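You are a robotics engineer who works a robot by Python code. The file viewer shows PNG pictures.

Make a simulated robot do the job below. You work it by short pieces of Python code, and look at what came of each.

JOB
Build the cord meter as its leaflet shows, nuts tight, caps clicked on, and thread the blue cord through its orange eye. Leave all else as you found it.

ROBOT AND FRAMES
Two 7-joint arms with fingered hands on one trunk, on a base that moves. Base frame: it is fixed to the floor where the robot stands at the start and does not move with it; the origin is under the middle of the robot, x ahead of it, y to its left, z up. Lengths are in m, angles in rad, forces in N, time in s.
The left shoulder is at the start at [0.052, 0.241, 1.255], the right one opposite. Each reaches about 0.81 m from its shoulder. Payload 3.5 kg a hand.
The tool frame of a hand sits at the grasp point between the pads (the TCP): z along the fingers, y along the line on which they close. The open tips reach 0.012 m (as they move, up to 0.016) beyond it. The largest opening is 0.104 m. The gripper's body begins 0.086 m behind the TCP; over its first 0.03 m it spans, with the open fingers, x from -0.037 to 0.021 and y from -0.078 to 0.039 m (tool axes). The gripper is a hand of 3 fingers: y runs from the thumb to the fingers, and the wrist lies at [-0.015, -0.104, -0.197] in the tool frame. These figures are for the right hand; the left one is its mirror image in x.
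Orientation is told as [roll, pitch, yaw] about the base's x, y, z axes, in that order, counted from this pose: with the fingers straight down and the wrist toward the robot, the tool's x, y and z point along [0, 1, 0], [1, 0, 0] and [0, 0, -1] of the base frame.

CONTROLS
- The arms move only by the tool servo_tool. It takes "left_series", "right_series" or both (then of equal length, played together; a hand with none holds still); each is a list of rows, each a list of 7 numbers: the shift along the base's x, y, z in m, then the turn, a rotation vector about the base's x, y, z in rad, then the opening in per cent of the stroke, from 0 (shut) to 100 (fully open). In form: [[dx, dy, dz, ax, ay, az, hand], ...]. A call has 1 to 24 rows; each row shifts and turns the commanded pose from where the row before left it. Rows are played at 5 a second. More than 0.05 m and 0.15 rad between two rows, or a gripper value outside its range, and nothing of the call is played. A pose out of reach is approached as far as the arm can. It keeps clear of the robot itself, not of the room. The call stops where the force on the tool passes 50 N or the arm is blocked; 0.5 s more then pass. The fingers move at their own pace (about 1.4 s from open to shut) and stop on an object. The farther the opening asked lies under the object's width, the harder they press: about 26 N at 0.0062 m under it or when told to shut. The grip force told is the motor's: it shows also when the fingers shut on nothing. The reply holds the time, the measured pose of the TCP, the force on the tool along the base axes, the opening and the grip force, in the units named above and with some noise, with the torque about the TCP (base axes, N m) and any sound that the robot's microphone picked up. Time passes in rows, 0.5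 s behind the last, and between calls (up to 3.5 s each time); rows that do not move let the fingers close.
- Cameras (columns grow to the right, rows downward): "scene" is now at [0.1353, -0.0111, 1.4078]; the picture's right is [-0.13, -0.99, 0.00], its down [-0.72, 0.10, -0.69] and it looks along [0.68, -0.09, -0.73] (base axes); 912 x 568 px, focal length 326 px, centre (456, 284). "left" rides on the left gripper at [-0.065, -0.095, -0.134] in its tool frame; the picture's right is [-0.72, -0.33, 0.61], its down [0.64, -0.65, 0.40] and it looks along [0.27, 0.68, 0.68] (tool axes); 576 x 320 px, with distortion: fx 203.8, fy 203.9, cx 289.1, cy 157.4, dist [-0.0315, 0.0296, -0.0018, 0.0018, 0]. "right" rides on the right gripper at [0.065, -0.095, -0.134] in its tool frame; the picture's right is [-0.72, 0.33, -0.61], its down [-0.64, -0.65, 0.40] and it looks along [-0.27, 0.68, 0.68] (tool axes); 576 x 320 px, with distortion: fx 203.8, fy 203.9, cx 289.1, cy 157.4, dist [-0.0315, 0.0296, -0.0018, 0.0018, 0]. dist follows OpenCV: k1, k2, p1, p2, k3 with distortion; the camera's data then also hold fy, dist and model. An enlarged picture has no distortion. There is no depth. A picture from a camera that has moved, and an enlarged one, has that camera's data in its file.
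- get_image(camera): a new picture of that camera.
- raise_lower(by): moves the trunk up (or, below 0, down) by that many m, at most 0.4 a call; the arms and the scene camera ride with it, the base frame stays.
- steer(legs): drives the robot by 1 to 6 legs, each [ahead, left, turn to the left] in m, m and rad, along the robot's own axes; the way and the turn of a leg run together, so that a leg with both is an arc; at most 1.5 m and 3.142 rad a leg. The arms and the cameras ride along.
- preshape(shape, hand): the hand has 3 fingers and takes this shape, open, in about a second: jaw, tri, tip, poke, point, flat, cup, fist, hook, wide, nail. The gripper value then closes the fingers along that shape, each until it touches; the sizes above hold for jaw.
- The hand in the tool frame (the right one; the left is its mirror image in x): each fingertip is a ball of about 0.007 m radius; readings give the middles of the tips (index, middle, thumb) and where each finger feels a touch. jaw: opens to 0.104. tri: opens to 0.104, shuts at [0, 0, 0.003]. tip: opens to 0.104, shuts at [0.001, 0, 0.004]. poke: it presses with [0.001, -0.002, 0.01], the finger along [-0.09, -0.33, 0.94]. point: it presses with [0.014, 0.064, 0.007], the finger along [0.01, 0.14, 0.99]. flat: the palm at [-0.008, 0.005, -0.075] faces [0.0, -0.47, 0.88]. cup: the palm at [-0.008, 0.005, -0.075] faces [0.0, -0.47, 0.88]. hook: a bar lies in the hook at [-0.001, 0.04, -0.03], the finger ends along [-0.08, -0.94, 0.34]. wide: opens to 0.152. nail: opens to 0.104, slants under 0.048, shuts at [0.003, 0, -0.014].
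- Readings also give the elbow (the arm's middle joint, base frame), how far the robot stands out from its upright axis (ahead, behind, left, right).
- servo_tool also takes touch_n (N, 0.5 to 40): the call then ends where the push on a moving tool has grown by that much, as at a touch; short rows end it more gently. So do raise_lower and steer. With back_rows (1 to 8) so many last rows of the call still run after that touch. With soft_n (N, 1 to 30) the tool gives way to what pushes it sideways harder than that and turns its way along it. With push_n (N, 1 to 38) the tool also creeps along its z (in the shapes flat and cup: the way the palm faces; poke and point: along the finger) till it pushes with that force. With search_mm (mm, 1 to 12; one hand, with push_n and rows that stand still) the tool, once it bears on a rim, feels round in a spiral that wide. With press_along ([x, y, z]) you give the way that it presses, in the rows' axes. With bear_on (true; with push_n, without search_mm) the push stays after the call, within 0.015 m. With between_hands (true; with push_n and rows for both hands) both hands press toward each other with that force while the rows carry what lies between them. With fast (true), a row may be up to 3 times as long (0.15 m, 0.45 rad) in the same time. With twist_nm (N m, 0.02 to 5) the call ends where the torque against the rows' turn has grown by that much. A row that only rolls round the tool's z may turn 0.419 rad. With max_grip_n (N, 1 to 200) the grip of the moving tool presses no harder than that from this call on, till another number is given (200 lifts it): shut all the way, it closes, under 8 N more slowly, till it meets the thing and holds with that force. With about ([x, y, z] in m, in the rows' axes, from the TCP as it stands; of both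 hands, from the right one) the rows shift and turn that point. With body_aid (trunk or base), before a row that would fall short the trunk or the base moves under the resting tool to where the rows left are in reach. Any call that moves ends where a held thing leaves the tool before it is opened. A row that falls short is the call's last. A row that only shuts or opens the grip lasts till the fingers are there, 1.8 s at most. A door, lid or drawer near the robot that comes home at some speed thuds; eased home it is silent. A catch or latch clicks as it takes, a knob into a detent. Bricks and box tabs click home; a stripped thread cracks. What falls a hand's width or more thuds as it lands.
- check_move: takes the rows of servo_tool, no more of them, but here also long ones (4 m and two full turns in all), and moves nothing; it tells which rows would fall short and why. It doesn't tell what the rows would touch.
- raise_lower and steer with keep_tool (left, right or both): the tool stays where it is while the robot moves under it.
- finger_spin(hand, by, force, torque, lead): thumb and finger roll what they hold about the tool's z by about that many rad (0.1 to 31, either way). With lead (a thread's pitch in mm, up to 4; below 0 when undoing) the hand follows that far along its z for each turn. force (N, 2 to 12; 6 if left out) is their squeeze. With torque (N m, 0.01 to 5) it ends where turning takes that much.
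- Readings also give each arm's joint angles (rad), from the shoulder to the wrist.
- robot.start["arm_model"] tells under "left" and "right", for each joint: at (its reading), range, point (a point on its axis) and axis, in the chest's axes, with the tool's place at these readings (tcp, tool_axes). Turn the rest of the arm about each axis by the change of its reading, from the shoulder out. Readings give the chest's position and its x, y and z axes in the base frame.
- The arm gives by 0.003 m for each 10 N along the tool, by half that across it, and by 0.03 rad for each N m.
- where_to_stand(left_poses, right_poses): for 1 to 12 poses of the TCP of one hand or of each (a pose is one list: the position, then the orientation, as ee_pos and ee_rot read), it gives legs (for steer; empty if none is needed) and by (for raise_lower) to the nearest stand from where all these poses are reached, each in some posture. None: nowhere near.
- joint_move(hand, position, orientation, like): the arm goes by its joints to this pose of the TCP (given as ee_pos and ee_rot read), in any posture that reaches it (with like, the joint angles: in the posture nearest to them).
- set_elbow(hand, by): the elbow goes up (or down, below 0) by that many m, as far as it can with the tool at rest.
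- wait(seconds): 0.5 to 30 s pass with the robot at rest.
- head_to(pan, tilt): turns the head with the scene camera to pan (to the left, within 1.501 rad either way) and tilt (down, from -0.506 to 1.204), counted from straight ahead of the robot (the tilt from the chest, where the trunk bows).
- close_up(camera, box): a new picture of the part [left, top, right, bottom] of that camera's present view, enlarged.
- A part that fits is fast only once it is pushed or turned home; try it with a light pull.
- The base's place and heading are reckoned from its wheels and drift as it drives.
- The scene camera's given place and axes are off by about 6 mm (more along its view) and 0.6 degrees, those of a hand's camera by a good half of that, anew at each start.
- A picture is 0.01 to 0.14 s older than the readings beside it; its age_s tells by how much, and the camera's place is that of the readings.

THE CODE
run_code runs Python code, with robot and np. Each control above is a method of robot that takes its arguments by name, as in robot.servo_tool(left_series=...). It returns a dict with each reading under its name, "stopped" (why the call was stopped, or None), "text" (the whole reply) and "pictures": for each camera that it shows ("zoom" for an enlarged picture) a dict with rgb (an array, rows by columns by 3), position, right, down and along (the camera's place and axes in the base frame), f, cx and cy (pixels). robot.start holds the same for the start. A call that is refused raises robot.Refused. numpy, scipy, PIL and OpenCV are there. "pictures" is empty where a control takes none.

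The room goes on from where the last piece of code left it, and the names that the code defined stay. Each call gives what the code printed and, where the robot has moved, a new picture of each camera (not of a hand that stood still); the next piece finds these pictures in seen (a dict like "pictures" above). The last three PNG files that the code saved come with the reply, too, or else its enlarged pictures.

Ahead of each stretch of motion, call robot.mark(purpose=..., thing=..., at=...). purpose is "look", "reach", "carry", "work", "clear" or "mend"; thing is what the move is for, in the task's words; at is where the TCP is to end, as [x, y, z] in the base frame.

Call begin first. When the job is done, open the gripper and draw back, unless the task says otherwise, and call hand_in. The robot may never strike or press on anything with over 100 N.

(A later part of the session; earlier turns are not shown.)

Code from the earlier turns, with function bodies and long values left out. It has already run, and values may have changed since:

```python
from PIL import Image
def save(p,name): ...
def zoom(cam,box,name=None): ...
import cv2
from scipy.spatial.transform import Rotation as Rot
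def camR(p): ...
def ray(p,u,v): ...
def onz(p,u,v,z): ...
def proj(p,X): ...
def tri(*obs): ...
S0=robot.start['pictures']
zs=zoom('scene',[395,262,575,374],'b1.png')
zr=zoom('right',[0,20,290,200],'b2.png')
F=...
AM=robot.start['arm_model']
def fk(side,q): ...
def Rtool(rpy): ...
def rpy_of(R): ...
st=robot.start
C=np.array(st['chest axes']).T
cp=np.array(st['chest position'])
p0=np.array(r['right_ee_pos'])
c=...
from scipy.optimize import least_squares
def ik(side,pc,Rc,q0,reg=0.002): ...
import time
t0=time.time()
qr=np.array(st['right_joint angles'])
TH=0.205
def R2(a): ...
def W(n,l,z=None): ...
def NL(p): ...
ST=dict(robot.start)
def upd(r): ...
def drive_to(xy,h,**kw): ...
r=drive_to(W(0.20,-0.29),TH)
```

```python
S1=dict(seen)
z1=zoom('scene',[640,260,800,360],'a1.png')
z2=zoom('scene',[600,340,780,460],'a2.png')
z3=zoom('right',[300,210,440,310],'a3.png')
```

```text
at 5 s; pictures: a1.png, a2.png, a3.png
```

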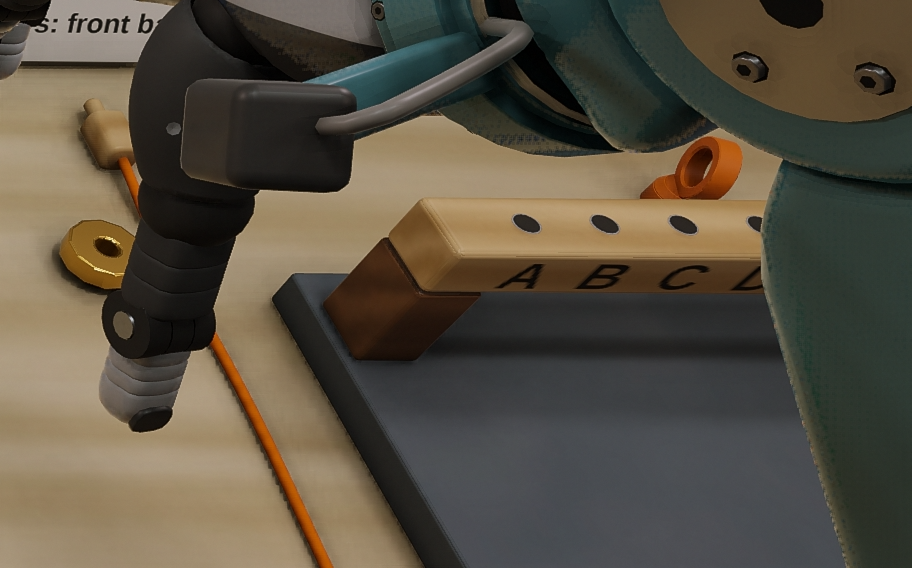

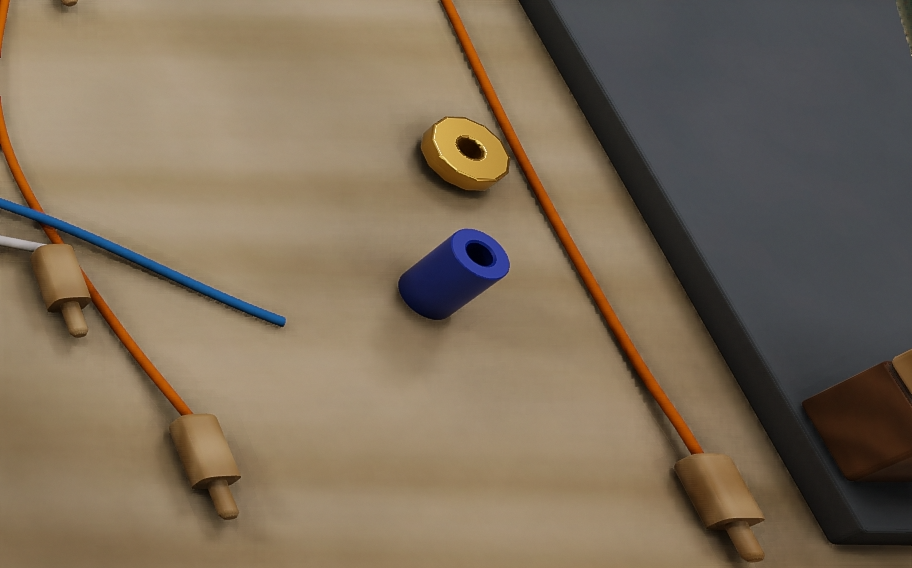

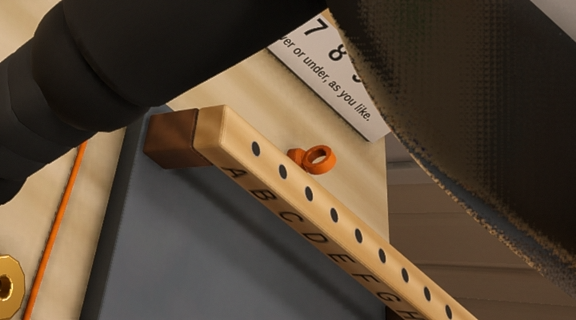

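```python
z4=zoom('scene',[440,210,640,330],'a4.png')
z5=zoom('scene',[170,220,370,470],'a5.png')
z6=zoom('right',[110,0,310,170],'a6.png')
```

```text
at 5 s; pictures: a4.png, a5.png, a6.png
```

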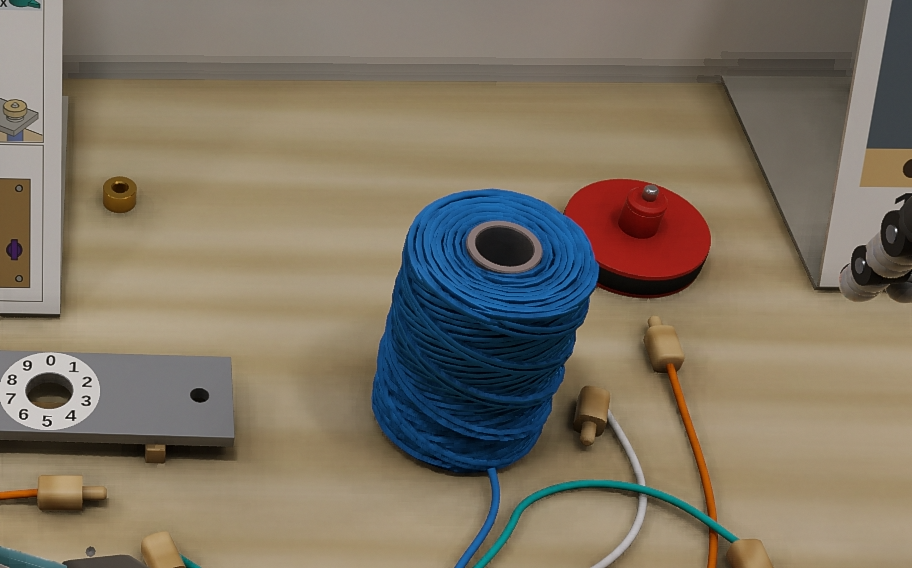

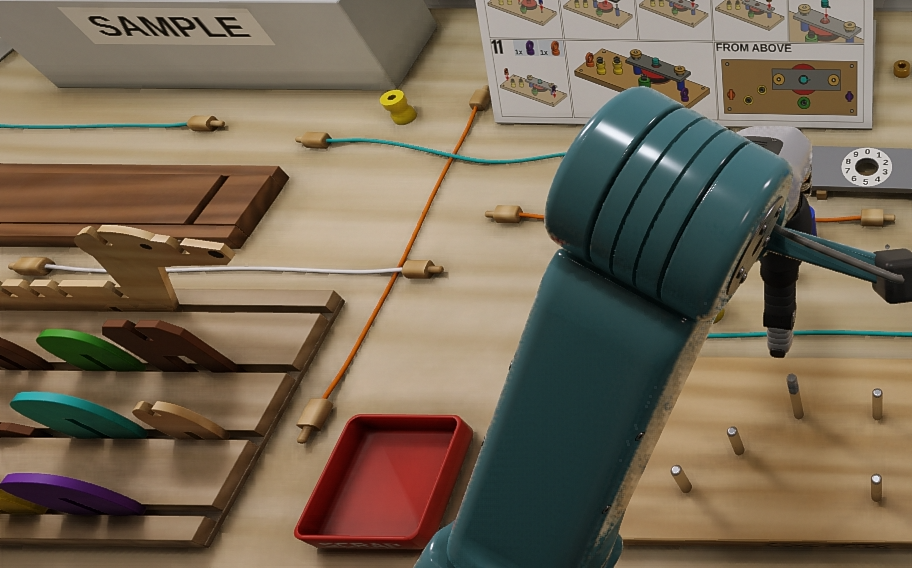

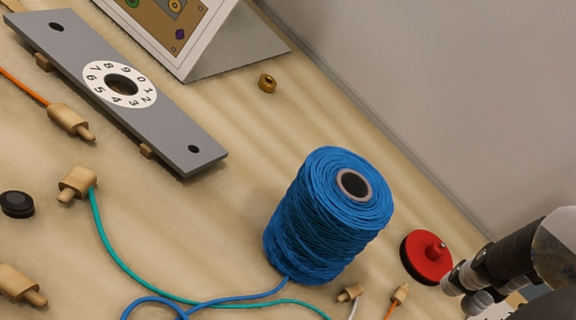

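```python
z=zoom('scene',[0,220,240,370],'a1.png')
z=zoom('scene',[0,340,300,490],'a2.png')
z=zoom('left',[90,180,330,320],'a3.png')
```

```text
at 5 s; pictures: a1.png, a2.png, a3.png
```

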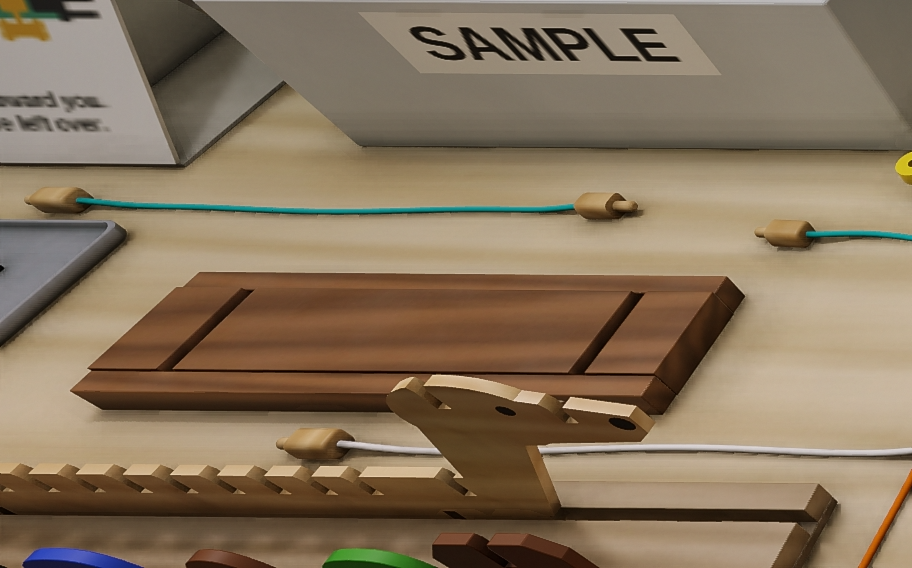

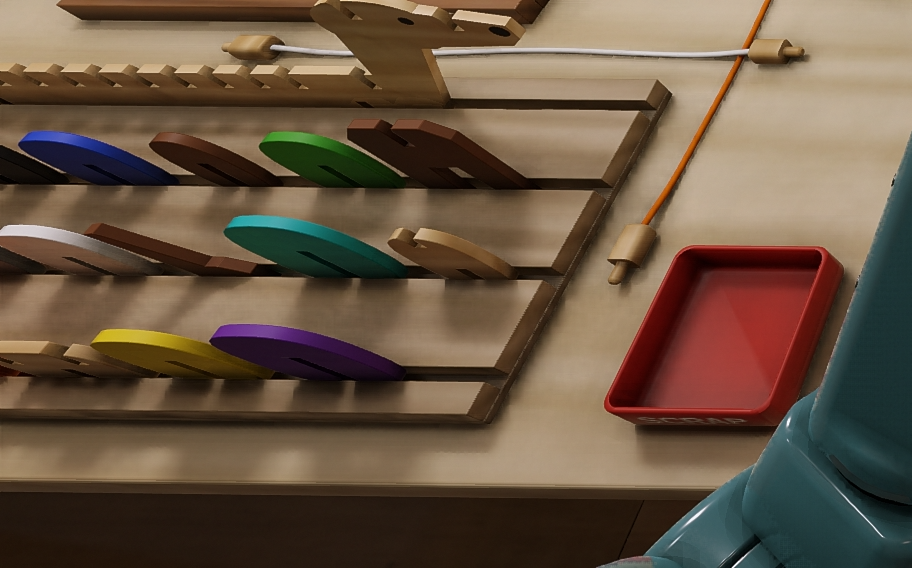

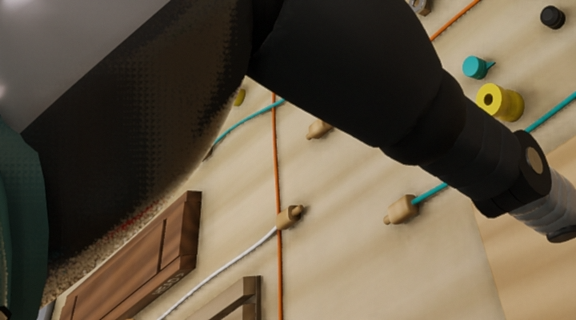

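```python
z=zoom('scene',[680,300,860,470],'a4.png')
z=zoom('right',[240,170,480,320],'a5.png')
z=zoom('left',[230,50,470,220],'a6.png')
```

```text
at 5 s; pictures: a4.png, a5.png, a6.png
```

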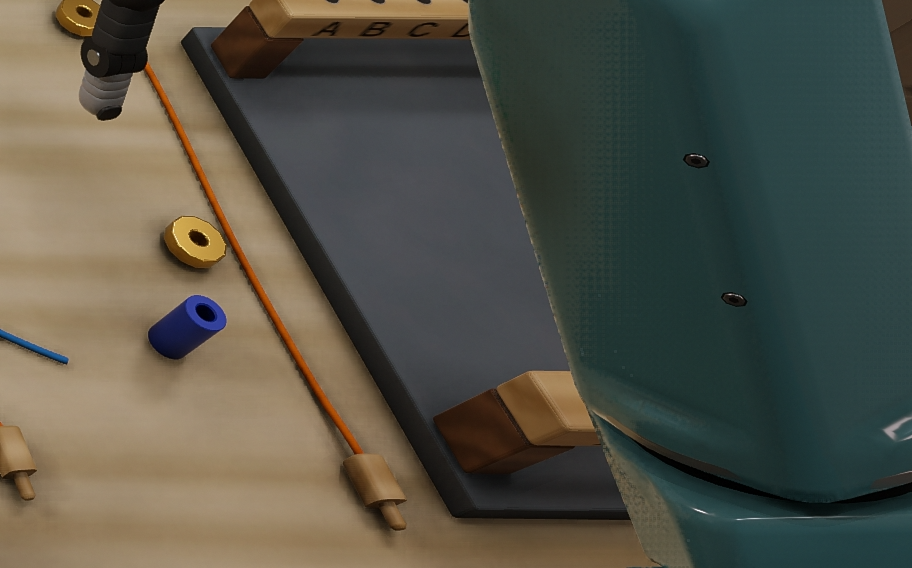

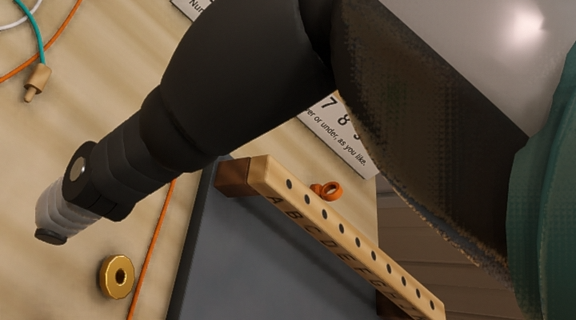

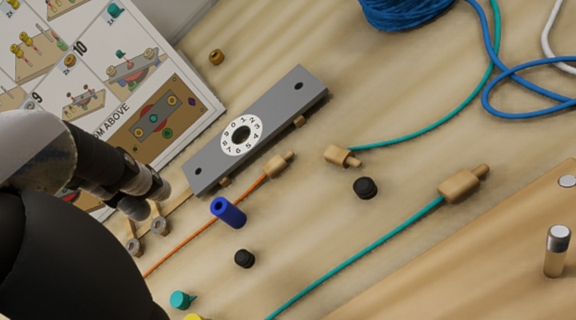

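```python
sc=S1['scene']
def size(p,u,v,z,w):
    X=onz(p,u,v,z); return w*np.dot(X-p['position'],p['along'])/p['f']
for k,(p,u,v,z,w) in dict(brass=(z4,120,187,.814,34),wheeltop=(z4,638,228,.815,146),wheelhub=(z4,647,201,.835,38),nut2=(z2,470,148,.81,82),blue2=(z2,481,254,.84,55),nut1=(z1,107,246,.81,85),oeye=(z1,709,167,.83,60),cordend=(z2,283,322,.802,9),leafBR=(z4,61,316,.8,1),leafbaseR=(z4,68,97,.8,1),yel2=(z5,392,99,.835,28),spoolbase=(z4,460,410,.8,175),hamchart=(z4,818,290,.8,1)).items():
    print(k,NL(onz(p,u,v,z)),round(size(p,u,v,z,w),4))
for k,(u,v,z) in dict(edgeL=(100,481,.8),edgeM=(450,486,.8),edgeR=(800,490,.8),ax=(455.5,402,.817),g=(455,438,.817),sR=(499,402,.817),scrFR=(529,452,.817),green=(566,416,.818)).items(): print(k,NL(onz(sc,u,v,z)))
print('leaf top',tri((S0['scene'],428.5,123),(sc,454,147)),NL(tri((S0['scene'],428.5,123),(sc,454,147))[0]))
p0=np.array(ST['right_ee_pos'])
import re
prev=None
for d in np.arange(0.66,0.89,0.01):
    t=W(0.20+d,-0.29-0.24,0.812)-p0
    c=robot.check_move(right_series=[list(t)+[0,0,0,100]])['text']
    m=re.search(r'trunk moved by (-?[\d.]+)',c); print(round(d,2),m.group(1) if m else 0,'base' in c.split('\n')[0],end='; ')
```

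```text
brass [ 0.9824 -0.3143  0.814 ] 0.0199
wheeltop [ 0.9486 -0.6086  0.815 ] 0.0831
wheelhub [ 0.9495 -0.6082  0.835 ] 0.0213
nut2 [ 0.6342 -0.7551  0.81  ] 0.0341
blue2 [ 0.5761 -0.7154  0.84  ] 0.0207
nut1 [ 0.8035 -0.756   0.81  ] 0.0346
oeye [ 0.83   -1.0022  0.83  ] 0.0245
cordend [ 0.5644 -0.6538  0.802 ] 0.0035
leafBR [ 0.8926 -0.2807  0.8   ] 0.0006
leafbaseR [ 1.0819 -0.2831  0.8   ] 0.0006
yel2 [0.9026 0.2411 0.835 ] 0.0304
spoolbase [ 0.827  -0.4901  0.8   ] 0.0915
hamchart [ 0.9147 -0.7055  0.8   ] 0.0006
edgeL [0.4423 0.2849 0.8   ]
edgeM [ 0.4386 -0.2804  0.8   ]
edgeR [ 0.4363 -0.8365  0.8   ]
ax [ 0.5677 -0.2883  0.817 ]
g [ 0.506  -0.2879  0.817 ]
sR [ 0.5682 -0.3676  0.817 ]
scrFR [ 0.4849 -0.4104  0.817 ]
green [ 0.5434 -0.4839  0.818 ]
leaf top (array([ 1.0908, -0.0614,  1.0561]), [0.0006, 0.0006]) [ 1.0555 -0.2821  1.0561]
0.66 0 False; 0.67 0 False; 0.68 0 False; 0.69 0 False; 0.7 -0.1 False; 0.71 -0.1 False; 0.72 -0.15 False; 0.73 -0.15 False; 0.74 -0.15 False; 0.75 -0.2 False; 0.76 -0.2 False; 0.77 -0.25 False; 0.78 -0.25 False; 0.79 -0.25 False; 0.8 -0.3 False; 0.81 -0.3 False; 0.82 -0.35 False; 0.83 -0.25 False; 0.84 -0.3 False; 0.85 -0.3 False; 0.86 -0.35 False; 0.87 -0.35 False; 0.88 -0.3 True;
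at 5 s; pictures: scene
```

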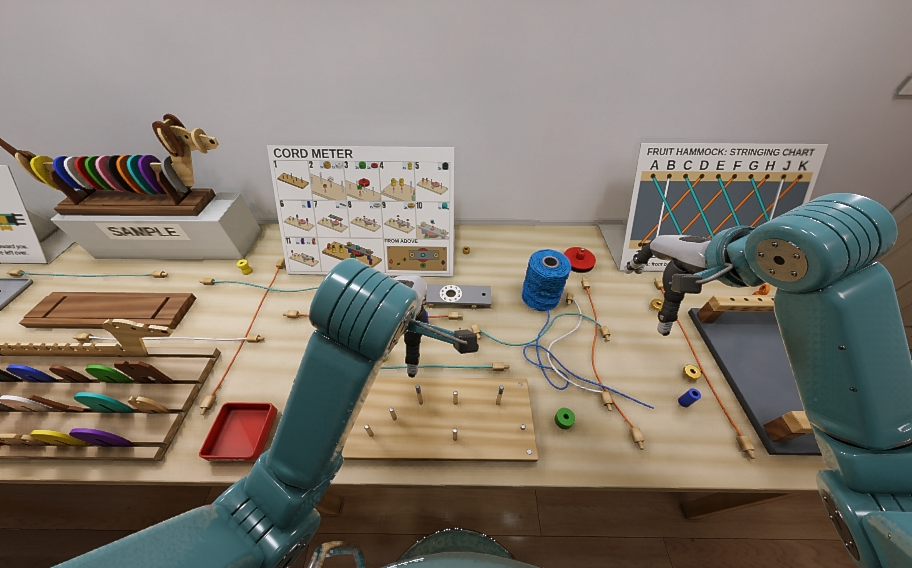

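```python
def chest_for(n,l,h,dz):
    Cw=Rot.from_euler('z',TH+h).as_matrix()@C
    return np.r_[W(n,l)+R2(TH+h)@np.array([0.034,0]),1.256+dz],Cw
def feas(side,stand,nlz,yaw,q0=None):
    cpp,Cw=chest_for(*stand)
    if q0 is None: q0=np.array([0.435,0.614,-0.084,2.253,0.567,-1.799,0.44]) if side=='right' else np.array([0.435,0.614,0.084,2.253,-0.567,-1.799,-0.44])
    q,e,mg=ik(side,Cw.T@(W(*nlz)-cpp),Cw.T@Rtool([0,0,TH+yaw]),q0)
    el=NL(cpp+Cw@fk(side,q)[2][3])
    return f"e{e:.3f} m{mg:.2f} q4={q[3]:.2f} el{np.round(el,2)}"
for stand in ((0.2,-0.29,0.5,-0.05),(0.2,-0.29,0.6,-0.03),(0.22,-0.27,0.5,0.0),(0.24,-0.27,0.5,0.0)):
    print(stand)
    for nm,p,yw in (('brass',(0.982,-0.314,0.812),0),('brass up',(0.97,-0.33,0.86),0),('wheel',(0.949,-0.608,0.835),0.2),('g',(0.506,-0.288,0.83),1.0),('g',(0.506,-0.288,0.88),1.5),('ax',(0.568,-0.288,0.9),1.2),('green',(0.543,-0.484,0.81),0.5),('white',(0.726,-0.06,0.81),1.0)):
        print('  ',nm,yw,feas('right',stand,p,yw))
    for nm,p,yw in (('white',(0.726,-0.06,0.81),-0.3),('ax',(0.568,-0.288,0.88),-1.0)):
        print('   L',nm,yw,feas('left',stand,p,yw))
```

```text
(0.2, -0.29, 0.5, -0.05)
   brass 0 e0.000 m0.59 q4=0.62 el[ 0.63 -0.45  1.06]
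   brass up 0 e0.000 m0.91 q4=0.97 el[ 0.63 -0.5   1.07]
   wheel 0.2 e0.000 m0.90 q4=0.94 el[ 0.57 -0.63  1.05]
   g 1.0 e0.012 m0.00 q4=2.51 el[ 0.49 -0.66  1.  ]
   g 1.5 e0.016 m0.00 q4=2.51 el[ 0.55 -0.67  1.06]
   ax 1.2 e0.006 m0.00 q4=2.51 el[ 0.55 -0.67  1.07]
   green 0.5 e0.004 m0.00 q4=2.51 el[ 0.51 -0.74  1.21]
   white 1.0 e0.000 m0.70 q4=1.33 el[ 0.59 -0.42  1.02]
   L white -0.3 e0.000 m0.47 q4=0.99 el[0.37 0.07 1.06]
   L ax -1.0 e0.000 m0.39 q4=1.66 el[0.38 0.05 1.06]
(0.2, -0.29, 0.6, -0.03)
   brass 0 e0.000 m0.76 q4=0.80 el[ 0.64 -0.46  1.07]
   brass up 0 e0.000 m0.90 q4=1.09 el[ 0.64 -0.5   1.07]
   wheel 0.2 e0.000 m0.94 q4=0.97 el[ 0.57 -0.63  1.06]
   g 1.0 e0.009 m0.00 q4=2.51 el[ 0.52 -0.66  1.04]
   g 1.5 e0.020 m0.00 q4=2.51 el[ 0.58 -0.66  1.12]
   ax 1.2 e0.013 m0.00 q4=2.51 el[ 0.57 -0.67  1.12]
   green 0.5 e0.000 m0.05 q4=2.47 el[ 0.56 -0.71  1.22]
   white 1.0 e0.000 m0.81 q4=1.41 el[ 0.6  -0.42  1.02]
   L white -0.3 e0.000 m0.24 q4=0.66 el[0.36 0.02 1.09]
   L ax -1.0 e0.000 m0.29 q4=1.52 el[0.35 0.03 1.07]
(0.22, -0.27, 0.5, 0.0)
   brass 0 e0.000 m0.64 q4=0.67 el[ 0.63 -0.44  1.09]
   brass up 0 e0.000 m1.00 q4=1.03 el[ 0.64 -0.5   1.1 ]
   wheel 0.2 e0.000 m0.83 q4=0.87 el[ 0.58 -0.61  1.08]
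   g 1.0 e0.000 m0.06 q4=2.45 el[ 0.49 -0.66  1.06]
   g 1.5 e0.005 m0.00 q4=2.51 el[ 0.52 -0.67  1.09]
   ax 1.2 e0.001 m0.00 q4=2.51 el[ 0.52 -0.67  1.09]
   green 0.5 e0.000 m0.15 q4=2.36 el[ 0.53 -0.72  1.22]
   white 1.0 e0.000 m0.70 q4=1.34 el[ 0.59 -0.42  1.03]
   L white -0.3 e0.000 m0.45 q4=0.98 el[0.37 0.07 1.08]
   L ax -1.0 e0.000 m0.37 q4=1.62 el[0.38 0.04 1.06]
(0.24, -0.27, 0.5, 0.0)
   brass 0 e0.000 m0.85 q4=0.88 el[ 0.64 -0.47  1.07]
   brass up 0 e0.000 m0.89 q4=1.17 el[ 0.64 -0.51  1.07]
   wheel 0.2 e0.000 m0.99 q4=1.03 el[ 0.57 -0.62  1.07]
   g 1.0 e0.000 m0.04 q4=2.47 el[ 0.49 -0.66  1.05]
   g 1.5 e0.014 m0.00 q4=2.51 el[ 0.54 -0.67  1.09]
   ax 1.2 e0.012 m0.00 q4=2.51 el[ 0.55 -0.67  1.1 ]
   green 0.5 e0.000 m0.13 q4=2.38 el[ 0.54 -0.72  1.21]
   white 1.0 e0.000 m0.68 q4=1.42 el[ 0.59 -0.42  1.02]
   L white -0.3 e0.000 m0.52 q4=1.13 el[0.38 0.09 1.07]
   L ax -1.0 e0.000 m0.40 q4=1.71 el[0.39 0.05 1.06]
at 5 s; pictures: none, as the robot has not moved
```

```python
from PIL import ImageDraw
EPOCH=[1]
def grab(cam):
    r=robot.get_image(camera=cam); p=r['pictures'][cam]; p['cam']=cam; p['ep']=EPOCH[0]; CUR[cam]=p; return p
CUR={}
def look(cam,X,mag=6,fresh=False):
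    p=CUR[cam]
    H,Wd=p['rgb'].shape[:2]
    u,v=proj(p,X); w,h=Wd/mag/2,H/mag/2
    u=min(max(u,w),Wd-w); v=min(max(v,h),H-h)
    z=robot.close_up(camera=cam,box=[float(u-w),float(v-h),float(u+w),float(v+h)])['pictures']['zoom']
    z['cam']=cam; z['ep']=EPOCH[0]; return z
def grab_all():
    for c in ('scene','left','right'): grab(c)
def montage(ims,name,cols=2,labels=None):
    ims=[Image.fromarray(np.asarray(i['rgb']).astype(np.uint8)) if isinstance(i,dict) else i for i in ims]
    w=max(i.width for i in ims);h=max(i.height for i in ims);rows=(len(ims)+cols-1)//cols
    M=Image.new('RGB',(w*min(cols,len(ims)),h*rows))
    for k,i in enumerate(ims):
        M.paste(i,((k%cols)*w,(k//cols)*h))
        if labels: ImageDraw.Draw(M).text(((k%cols)*w+3,(k//cols)*h+3),str(labels[k]),fill=(255,255,0))
    M.save(name)
grab_all()
zA=look('scene',W(0.54,-0.29,0.85),4.5); save(zA,'a1.png')
zB=look('left',W(0.567,-0.288,0.857)); zC=look('left',W(0.506,-0.288,0.857)); zD=look('left',W(0.568,-0.367,0.885)); zE=look('left',W(0.566,-0.226,0.885))
montage([zB,zC,zD,zE],'a2.png')
print({k:v for k,v in zB.items() if k!='rgb'})
zF=look('right',W(0.982,-0.314,0.812)); zG=look('left',W(0.982,-0.314,0.812)); zH=look('right',W(0.543,-0.484,0.818),4); zI=look('right',W(0.949,-0.608,0.83))
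montage([zF,zG,zH,zI],'a3.png')
```

```text
{'position': array([ 0.5623, -0.1828,  1.121 ]), 'right': array([-0.17  , -0.771 , -0.6138]), 'down': array([-0.7717,  0.4915, -0.4037]), 'along': array([ 0.6129,  0.4049, -0.6785]), 'f': 1209.9, 'cx': -493.5, 'cy': -256.4, 'age_s': 0.071, 'cam': 'left', 'ep': 1}
at 5 s; pictures: a1.png, a2.png, a3.png
```

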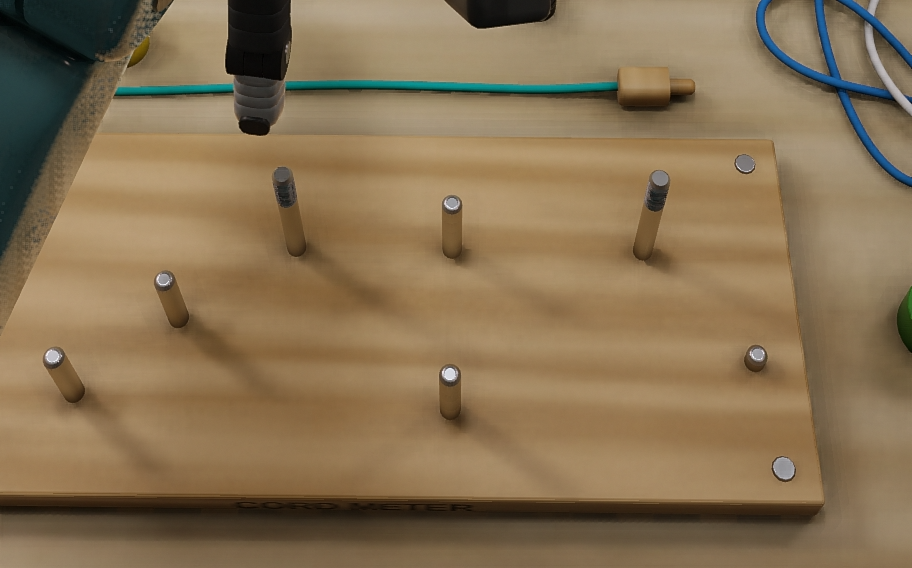

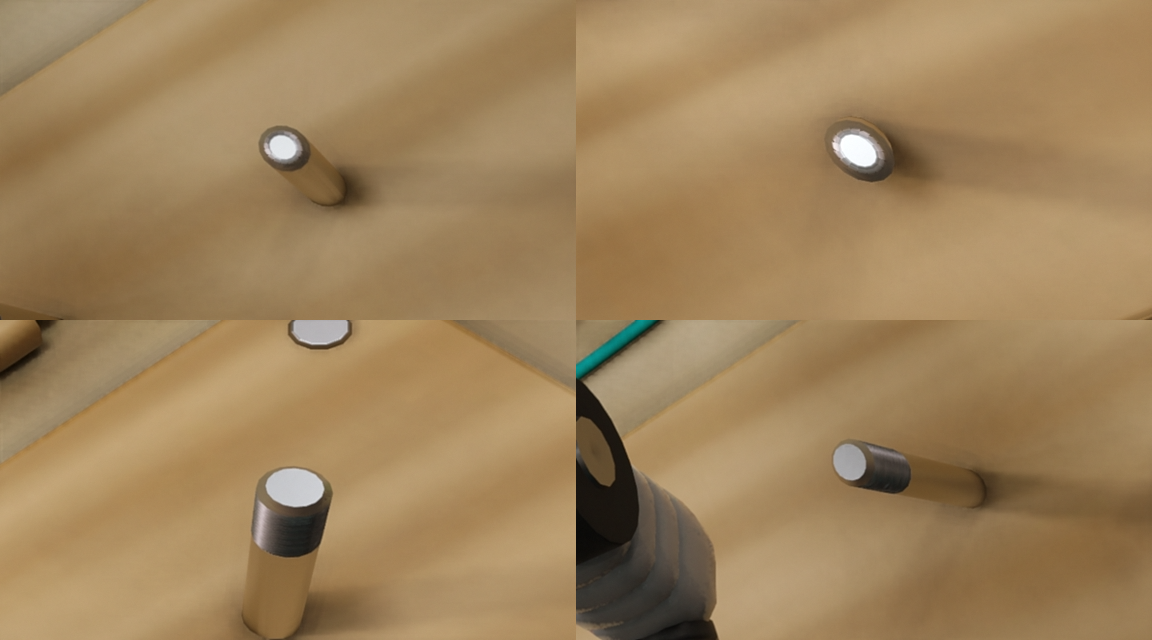

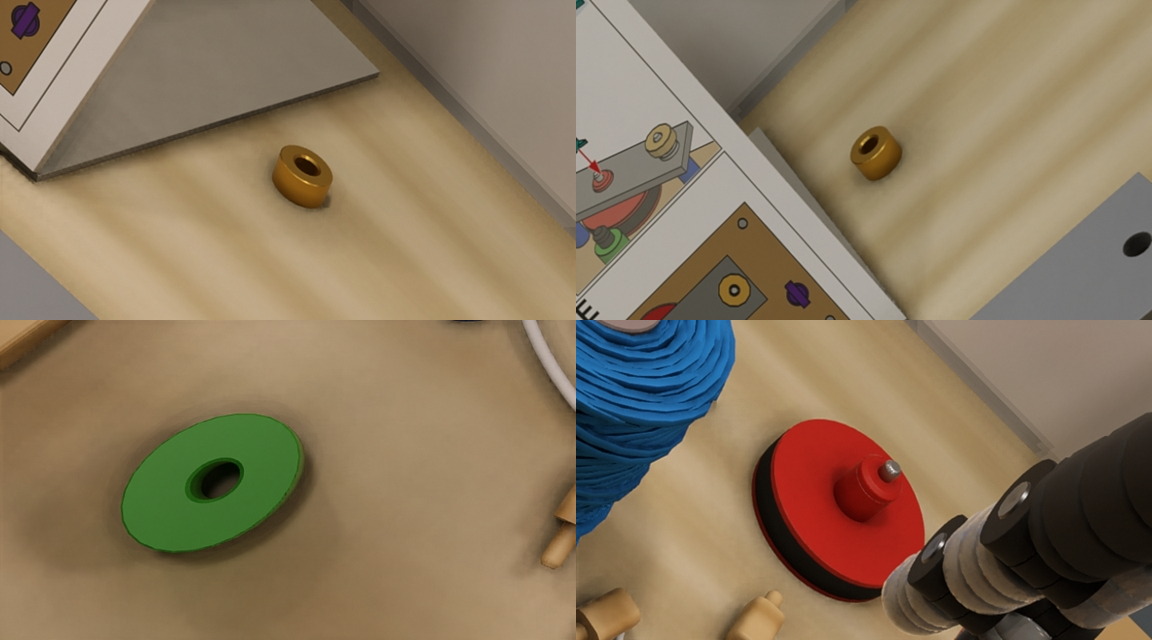

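```python
from scipy import ndimage as ndi
from scipy.optimize import minimize
def circ(X,r,n=48,ax=None):
    a=np.linspace(0,2*np.pi,n,endpoint=False)
    if ax is None: e1,e2=np.array([1.,0,0]),np.array([0,1.,0])
    else:
        ax=np.array(ax,float)/np.linalg.norm(ax); e1=np.cross(ax,[0.3,0.5,0.81]); e1/=np.linalg.norm(e1); e2=np.cross(ax,e1)
    return np.array(X)+r*(np.outer(np.cos(a),e1)+np.outer(np.sin(a),e2))
def fitc(p,uv,z,r,sr=4,free_r=0.12,ax=None):
    """fit a level circle near pixel uv; returns centre pixel, radius, score"""
    img=ndi.gaussian_filter(np.asarray(p['rgb']).astype(float),(0.8,0.8,0))
    X0=onz(p,uv[0],uv[1],z); c0=proj(p,X0)
    E=proj(p,circ(X0,r,64,ax))-c0
    T=np.roll(E,-1,0)-np.roll(E,1,0); N=np.stack([T[:,1],-T[:,0]],1); N/=np.linalg.norm(N,axis=1)[:,None]
    def sc_(x):
        P=c0+x[:2]+E*(1+x[2]); a=P+1.0*N; b=P-1.0*N
        d=np.stack([ndi.map_coordinates(img[:,:,k],[a[:,1],a[:,0]],order=1,mode='nearest')-ndi.map_coordinates(img[:,:,k],[b[:,1],b[:,0]],order=1,mode='nearest') for k in range(3)],1)
        return -np.mean(np.sqrt(np.linalg.norm(d,axis=1)+1))+ (1e3*(abs(x[2])-free_r) if abs(x[2])>free_r else 0)
    best=min(((sc_(np.array([i,j,s])),i,j,s) for i in np.arange(-sr,sr+.1,1) for j in np.arange(-sr,sr+.1,1) for s in np.linspace(-free_r,free_r,5)))
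    x0=np.array(best[1:],float)
    s=minimize(sc_,x0,method='Nelder-Mead',options=dict(initial_simplex=np.vstack([x0,x0+[.7,0,0],x0+[0,.7,0],x0+[0,0,.02]]),xatol=.02,fatol=1e-3))
    p.setdefault('ov',[]).append(c0+s.x[:2]+E*(1+s.x[2]))
    return c0+s.x[:2],r*(1+s.x[2]),-s.fun
def drawn(p,extra=(),col=(255,0,255)):
    im=np.ascontiguousarray(np.asarray(p['rgb']).astype(np.uint8)).copy()
    for P in list(p.get('ov',[]))+list(extra):
        P=np.atleast_2d(P)
        for q in P[::2] if len(P)>20 else P: cv2.circle(im,(int(round(q[0]*8)),int(round(q[1]*8))),4,col,-1,cv2.LINE_AA,3)
    return Image.fromarray(im)
OBS=[]  # (name, meta, u, v, sigma px)
def meta(p,cam=None,ep=None):
    m={k:v for k,v in p.items() if k not in('rgb','ov')}
    if cam: m['cam']=cam
    if ep is not None: m['ep']=ep
    return m
def add(name,p,u,v,s=1.0,cam=None,ep=None): OBS.append((name,meta(p,cam,ep),float(u),float(v),s))
def addc(name,p,uv,z,r,sr=4,s=0.7,**k):
    c,rr,q=fitc(p,uv,z,r,sr,**k); add(name,p,c[0],c[1],s); print(name,p['cam'],np.round(c,1),'r',round(rr,5),'q',round(q,1)); return c
ren={'y1top':'y1','y2top':'y2','sLtop':'sL','axtop':'ax','gtop':'g','sRtop':'sR','eLtop':'eL','eRtop':'eR','yel_top':'yel1','green_top':'green','teal_top':'teal'}
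for k,v in F.items():
    if k.endswith('bot'): continue
    for p,u,w in v: add(ren.get(k,k),p,u,w,1.5,cam='scene' if p is zs else 'right' if p is zr else 'left',ep=0)
for nm,uv,z,r_ in (('y1',(55,356),.857,.0023),('y2',(164,279),.857,.0023),('ax',(452,204),.857,.0023),('g',(450,373),.857,.0023),('sL',(282,173),.885,.0029),('sR',(660,177),.885,.0029),('eR',(757,355),.825,.0023),('scrBR',(745,163),.817,.0042),('scrFR',(784,468),.817,.0042)):
    addc(nm,zA,uv,z,r_,sr=2)
addc('ax',zB,(283,147),.857,.0023); addc('g',zC,(281,150),.857,.0023); addc('sR',zD,(294,167),.885,.0029); addc('sL',zE,(274,142),.885,.0029)
addc('brass',zF,(306,164),.814,.0097); addc('brass',zG,(294,145),.814,.0097); addc('green',zH,(214,161),.82,.016)
z4['cam']='scene';z4['ep']=1
addc('brass',z4,(120,187),.814,.0097,sr=2)
montage([drawn(q) for q in (zB,zC,zD,zE,zF,zG,zH)],'a1.png',cols=3); drawn(zA).save('a2.png')
```

```text
y1 scene [ 51.8 356.1] r 0.00241 q 10.4
y2 scene [162.5 279.4] r 0.00243 q 9.8
ax scene [452.3 203.9] r 0.00248 q 9.5
g scene [448.4 373.8] r 0.00231 q 11.1
sL scene [281.3 173.6] r 0.00297 q 6.1
sR scene [659.7 178.1] r 0.00285 q 7.5
eR scene [757.2 354.1] r 0.00258 q 9.8
scrBR scene [744.4 163.8] r 0.00451 q 7.4
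scrFR scene [783.5 467.9] r 0.00374 q 10.4
ax left [282.5 146.8] r 0.00207 q 9.8
g left [281.7 150.1] r 0.00203 q 10.5
sR left [294.2 167.1] r 0.00299 q 11.3
sL left [273.2 141.7] r 0.00297 q 9.4
brass right [306.2 165.8] r 0.00991 q 7.0
brass left [292.8 144.9] r 0.00998 q 6.8
green right [214.3 159.2] r 0.01587 q 5.9
brass scene [119.4 187.6] r 0.01007 q 6.9
at 5 s; pictures: a1.png, a2.png
```

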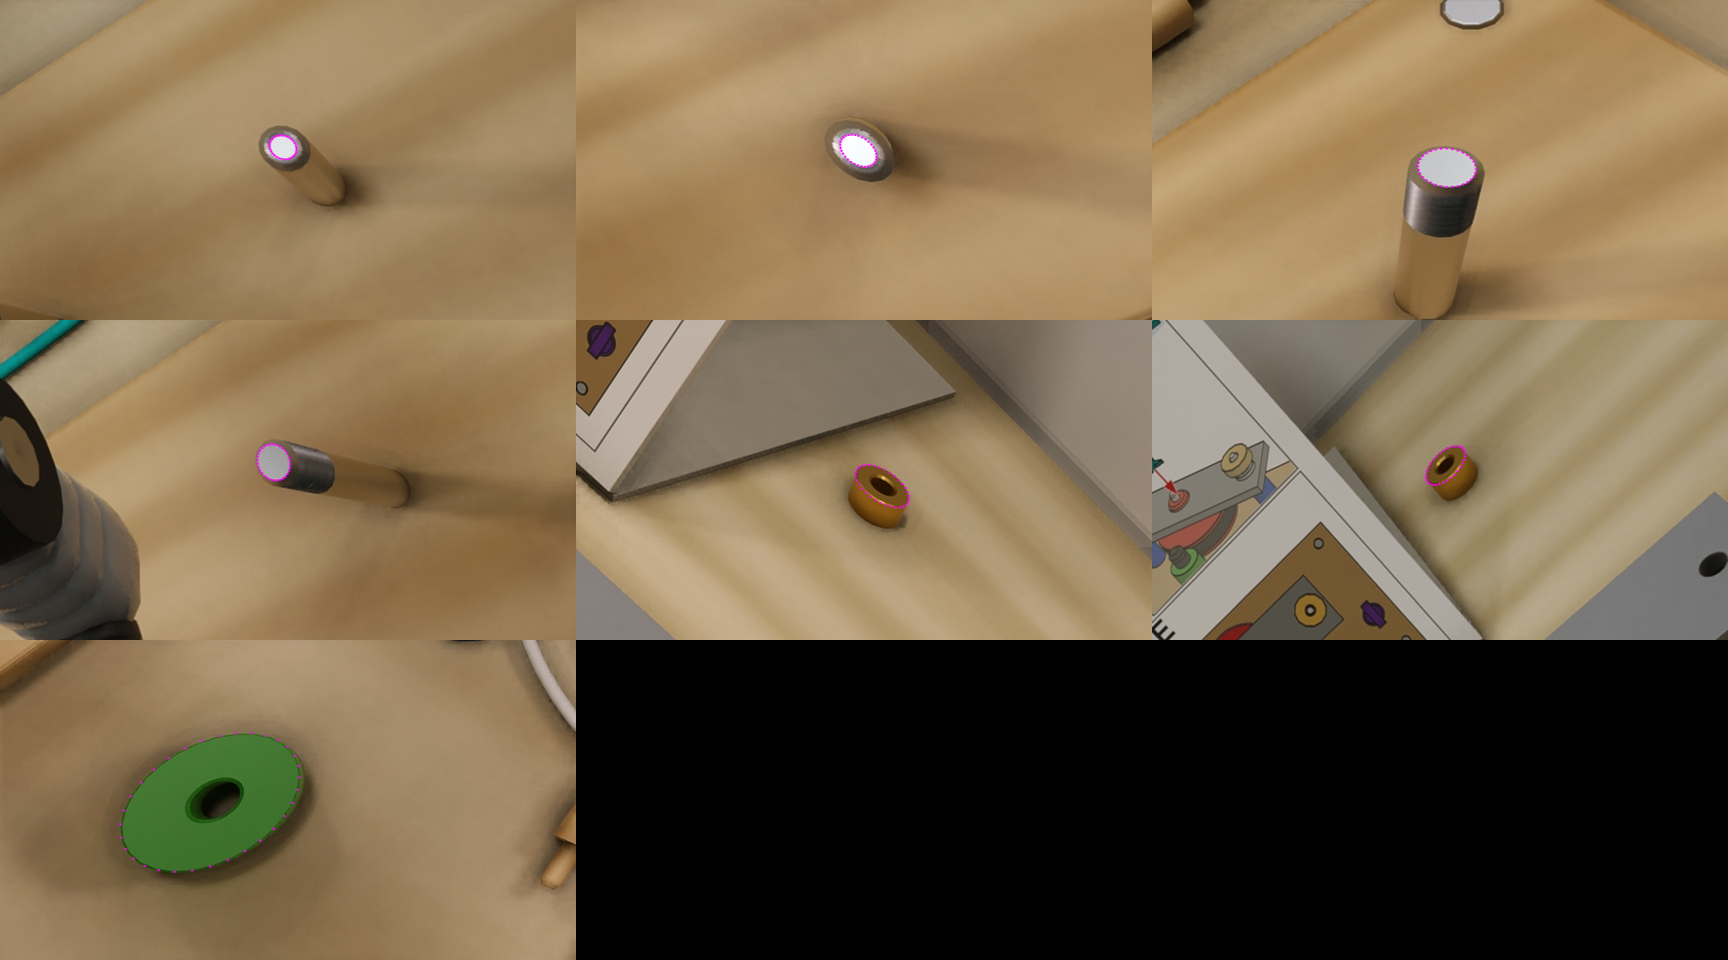

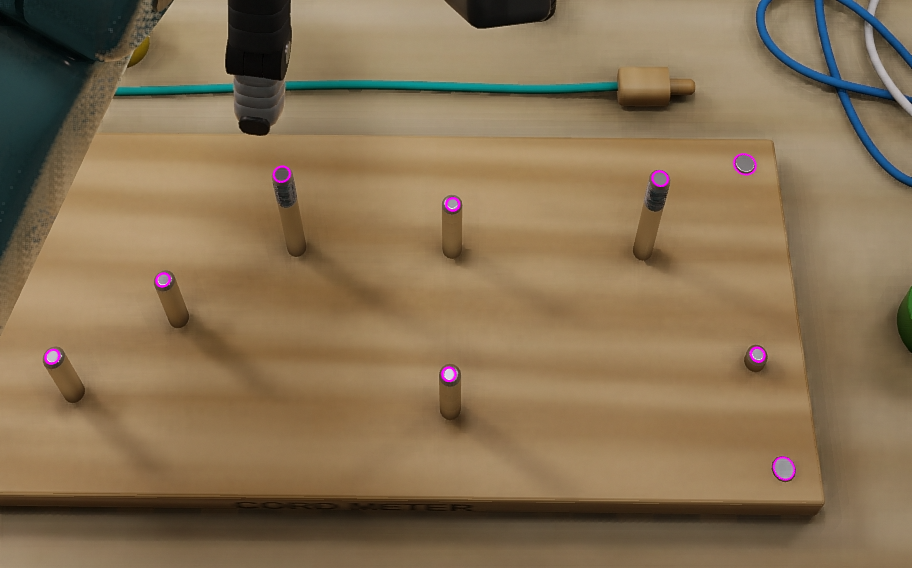

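```python
OBS[:]=[o for o in OBS if not(o[1]['cam']=='scene' and o[1]['ep']==1 and o[0] in('y1','y2','g','ax','eR'))]
zA['ov']=[]
for nm,uv,z,r_ in (('y1',(54,356),.857,.002),('y2',(164,279),.857,.002),('ax',(452,204),.857,.002),('g',(450,373),.857,.002),('eR',(757,355),.825,.002)):
    addc(nm,zA,uv,z,r_,sr=1,s=1.0,free_r=0.05)
PW={'y1':W(.513,-.146,.857),'y2':W(.54,-.182,.857),'scrBR':onz(zA,744.4,163.8,.817),'plR':onz(z4,199,395,.82),'plC':onz(z4,49,391,.82),'cap2':W(.683,-.325,.813),'blue1':W(.752,-.215,.838),'cap1':W(.703,-.205,.813)}
ims=[];lab=[]
for c,ns in (('left',['y1','y2','scrBR','plR','plC','cap2','blue1','cap1']),('right',['scrBR','plR','plC','cap2'])):
    for n_ in ns: ims.append(look(c,PW[n_])); lab.append(c+' '+n_)
montage(ims,'a1.png',3,lab)
```

```text
y1 scene [ 52.8 356.9] r 0.0021 q 9.2
y2 scene [163.5 279.9] r 0.0021 q 8.7
ax scene [451.5 203.9] r 0.0021 q 8.2
g scene [449.2 374. ] r 0.0021 q 10.7
eR scene [758.6 354.2] r 0.0021 q 9.0
at 5 s; pictures: a1.png
```

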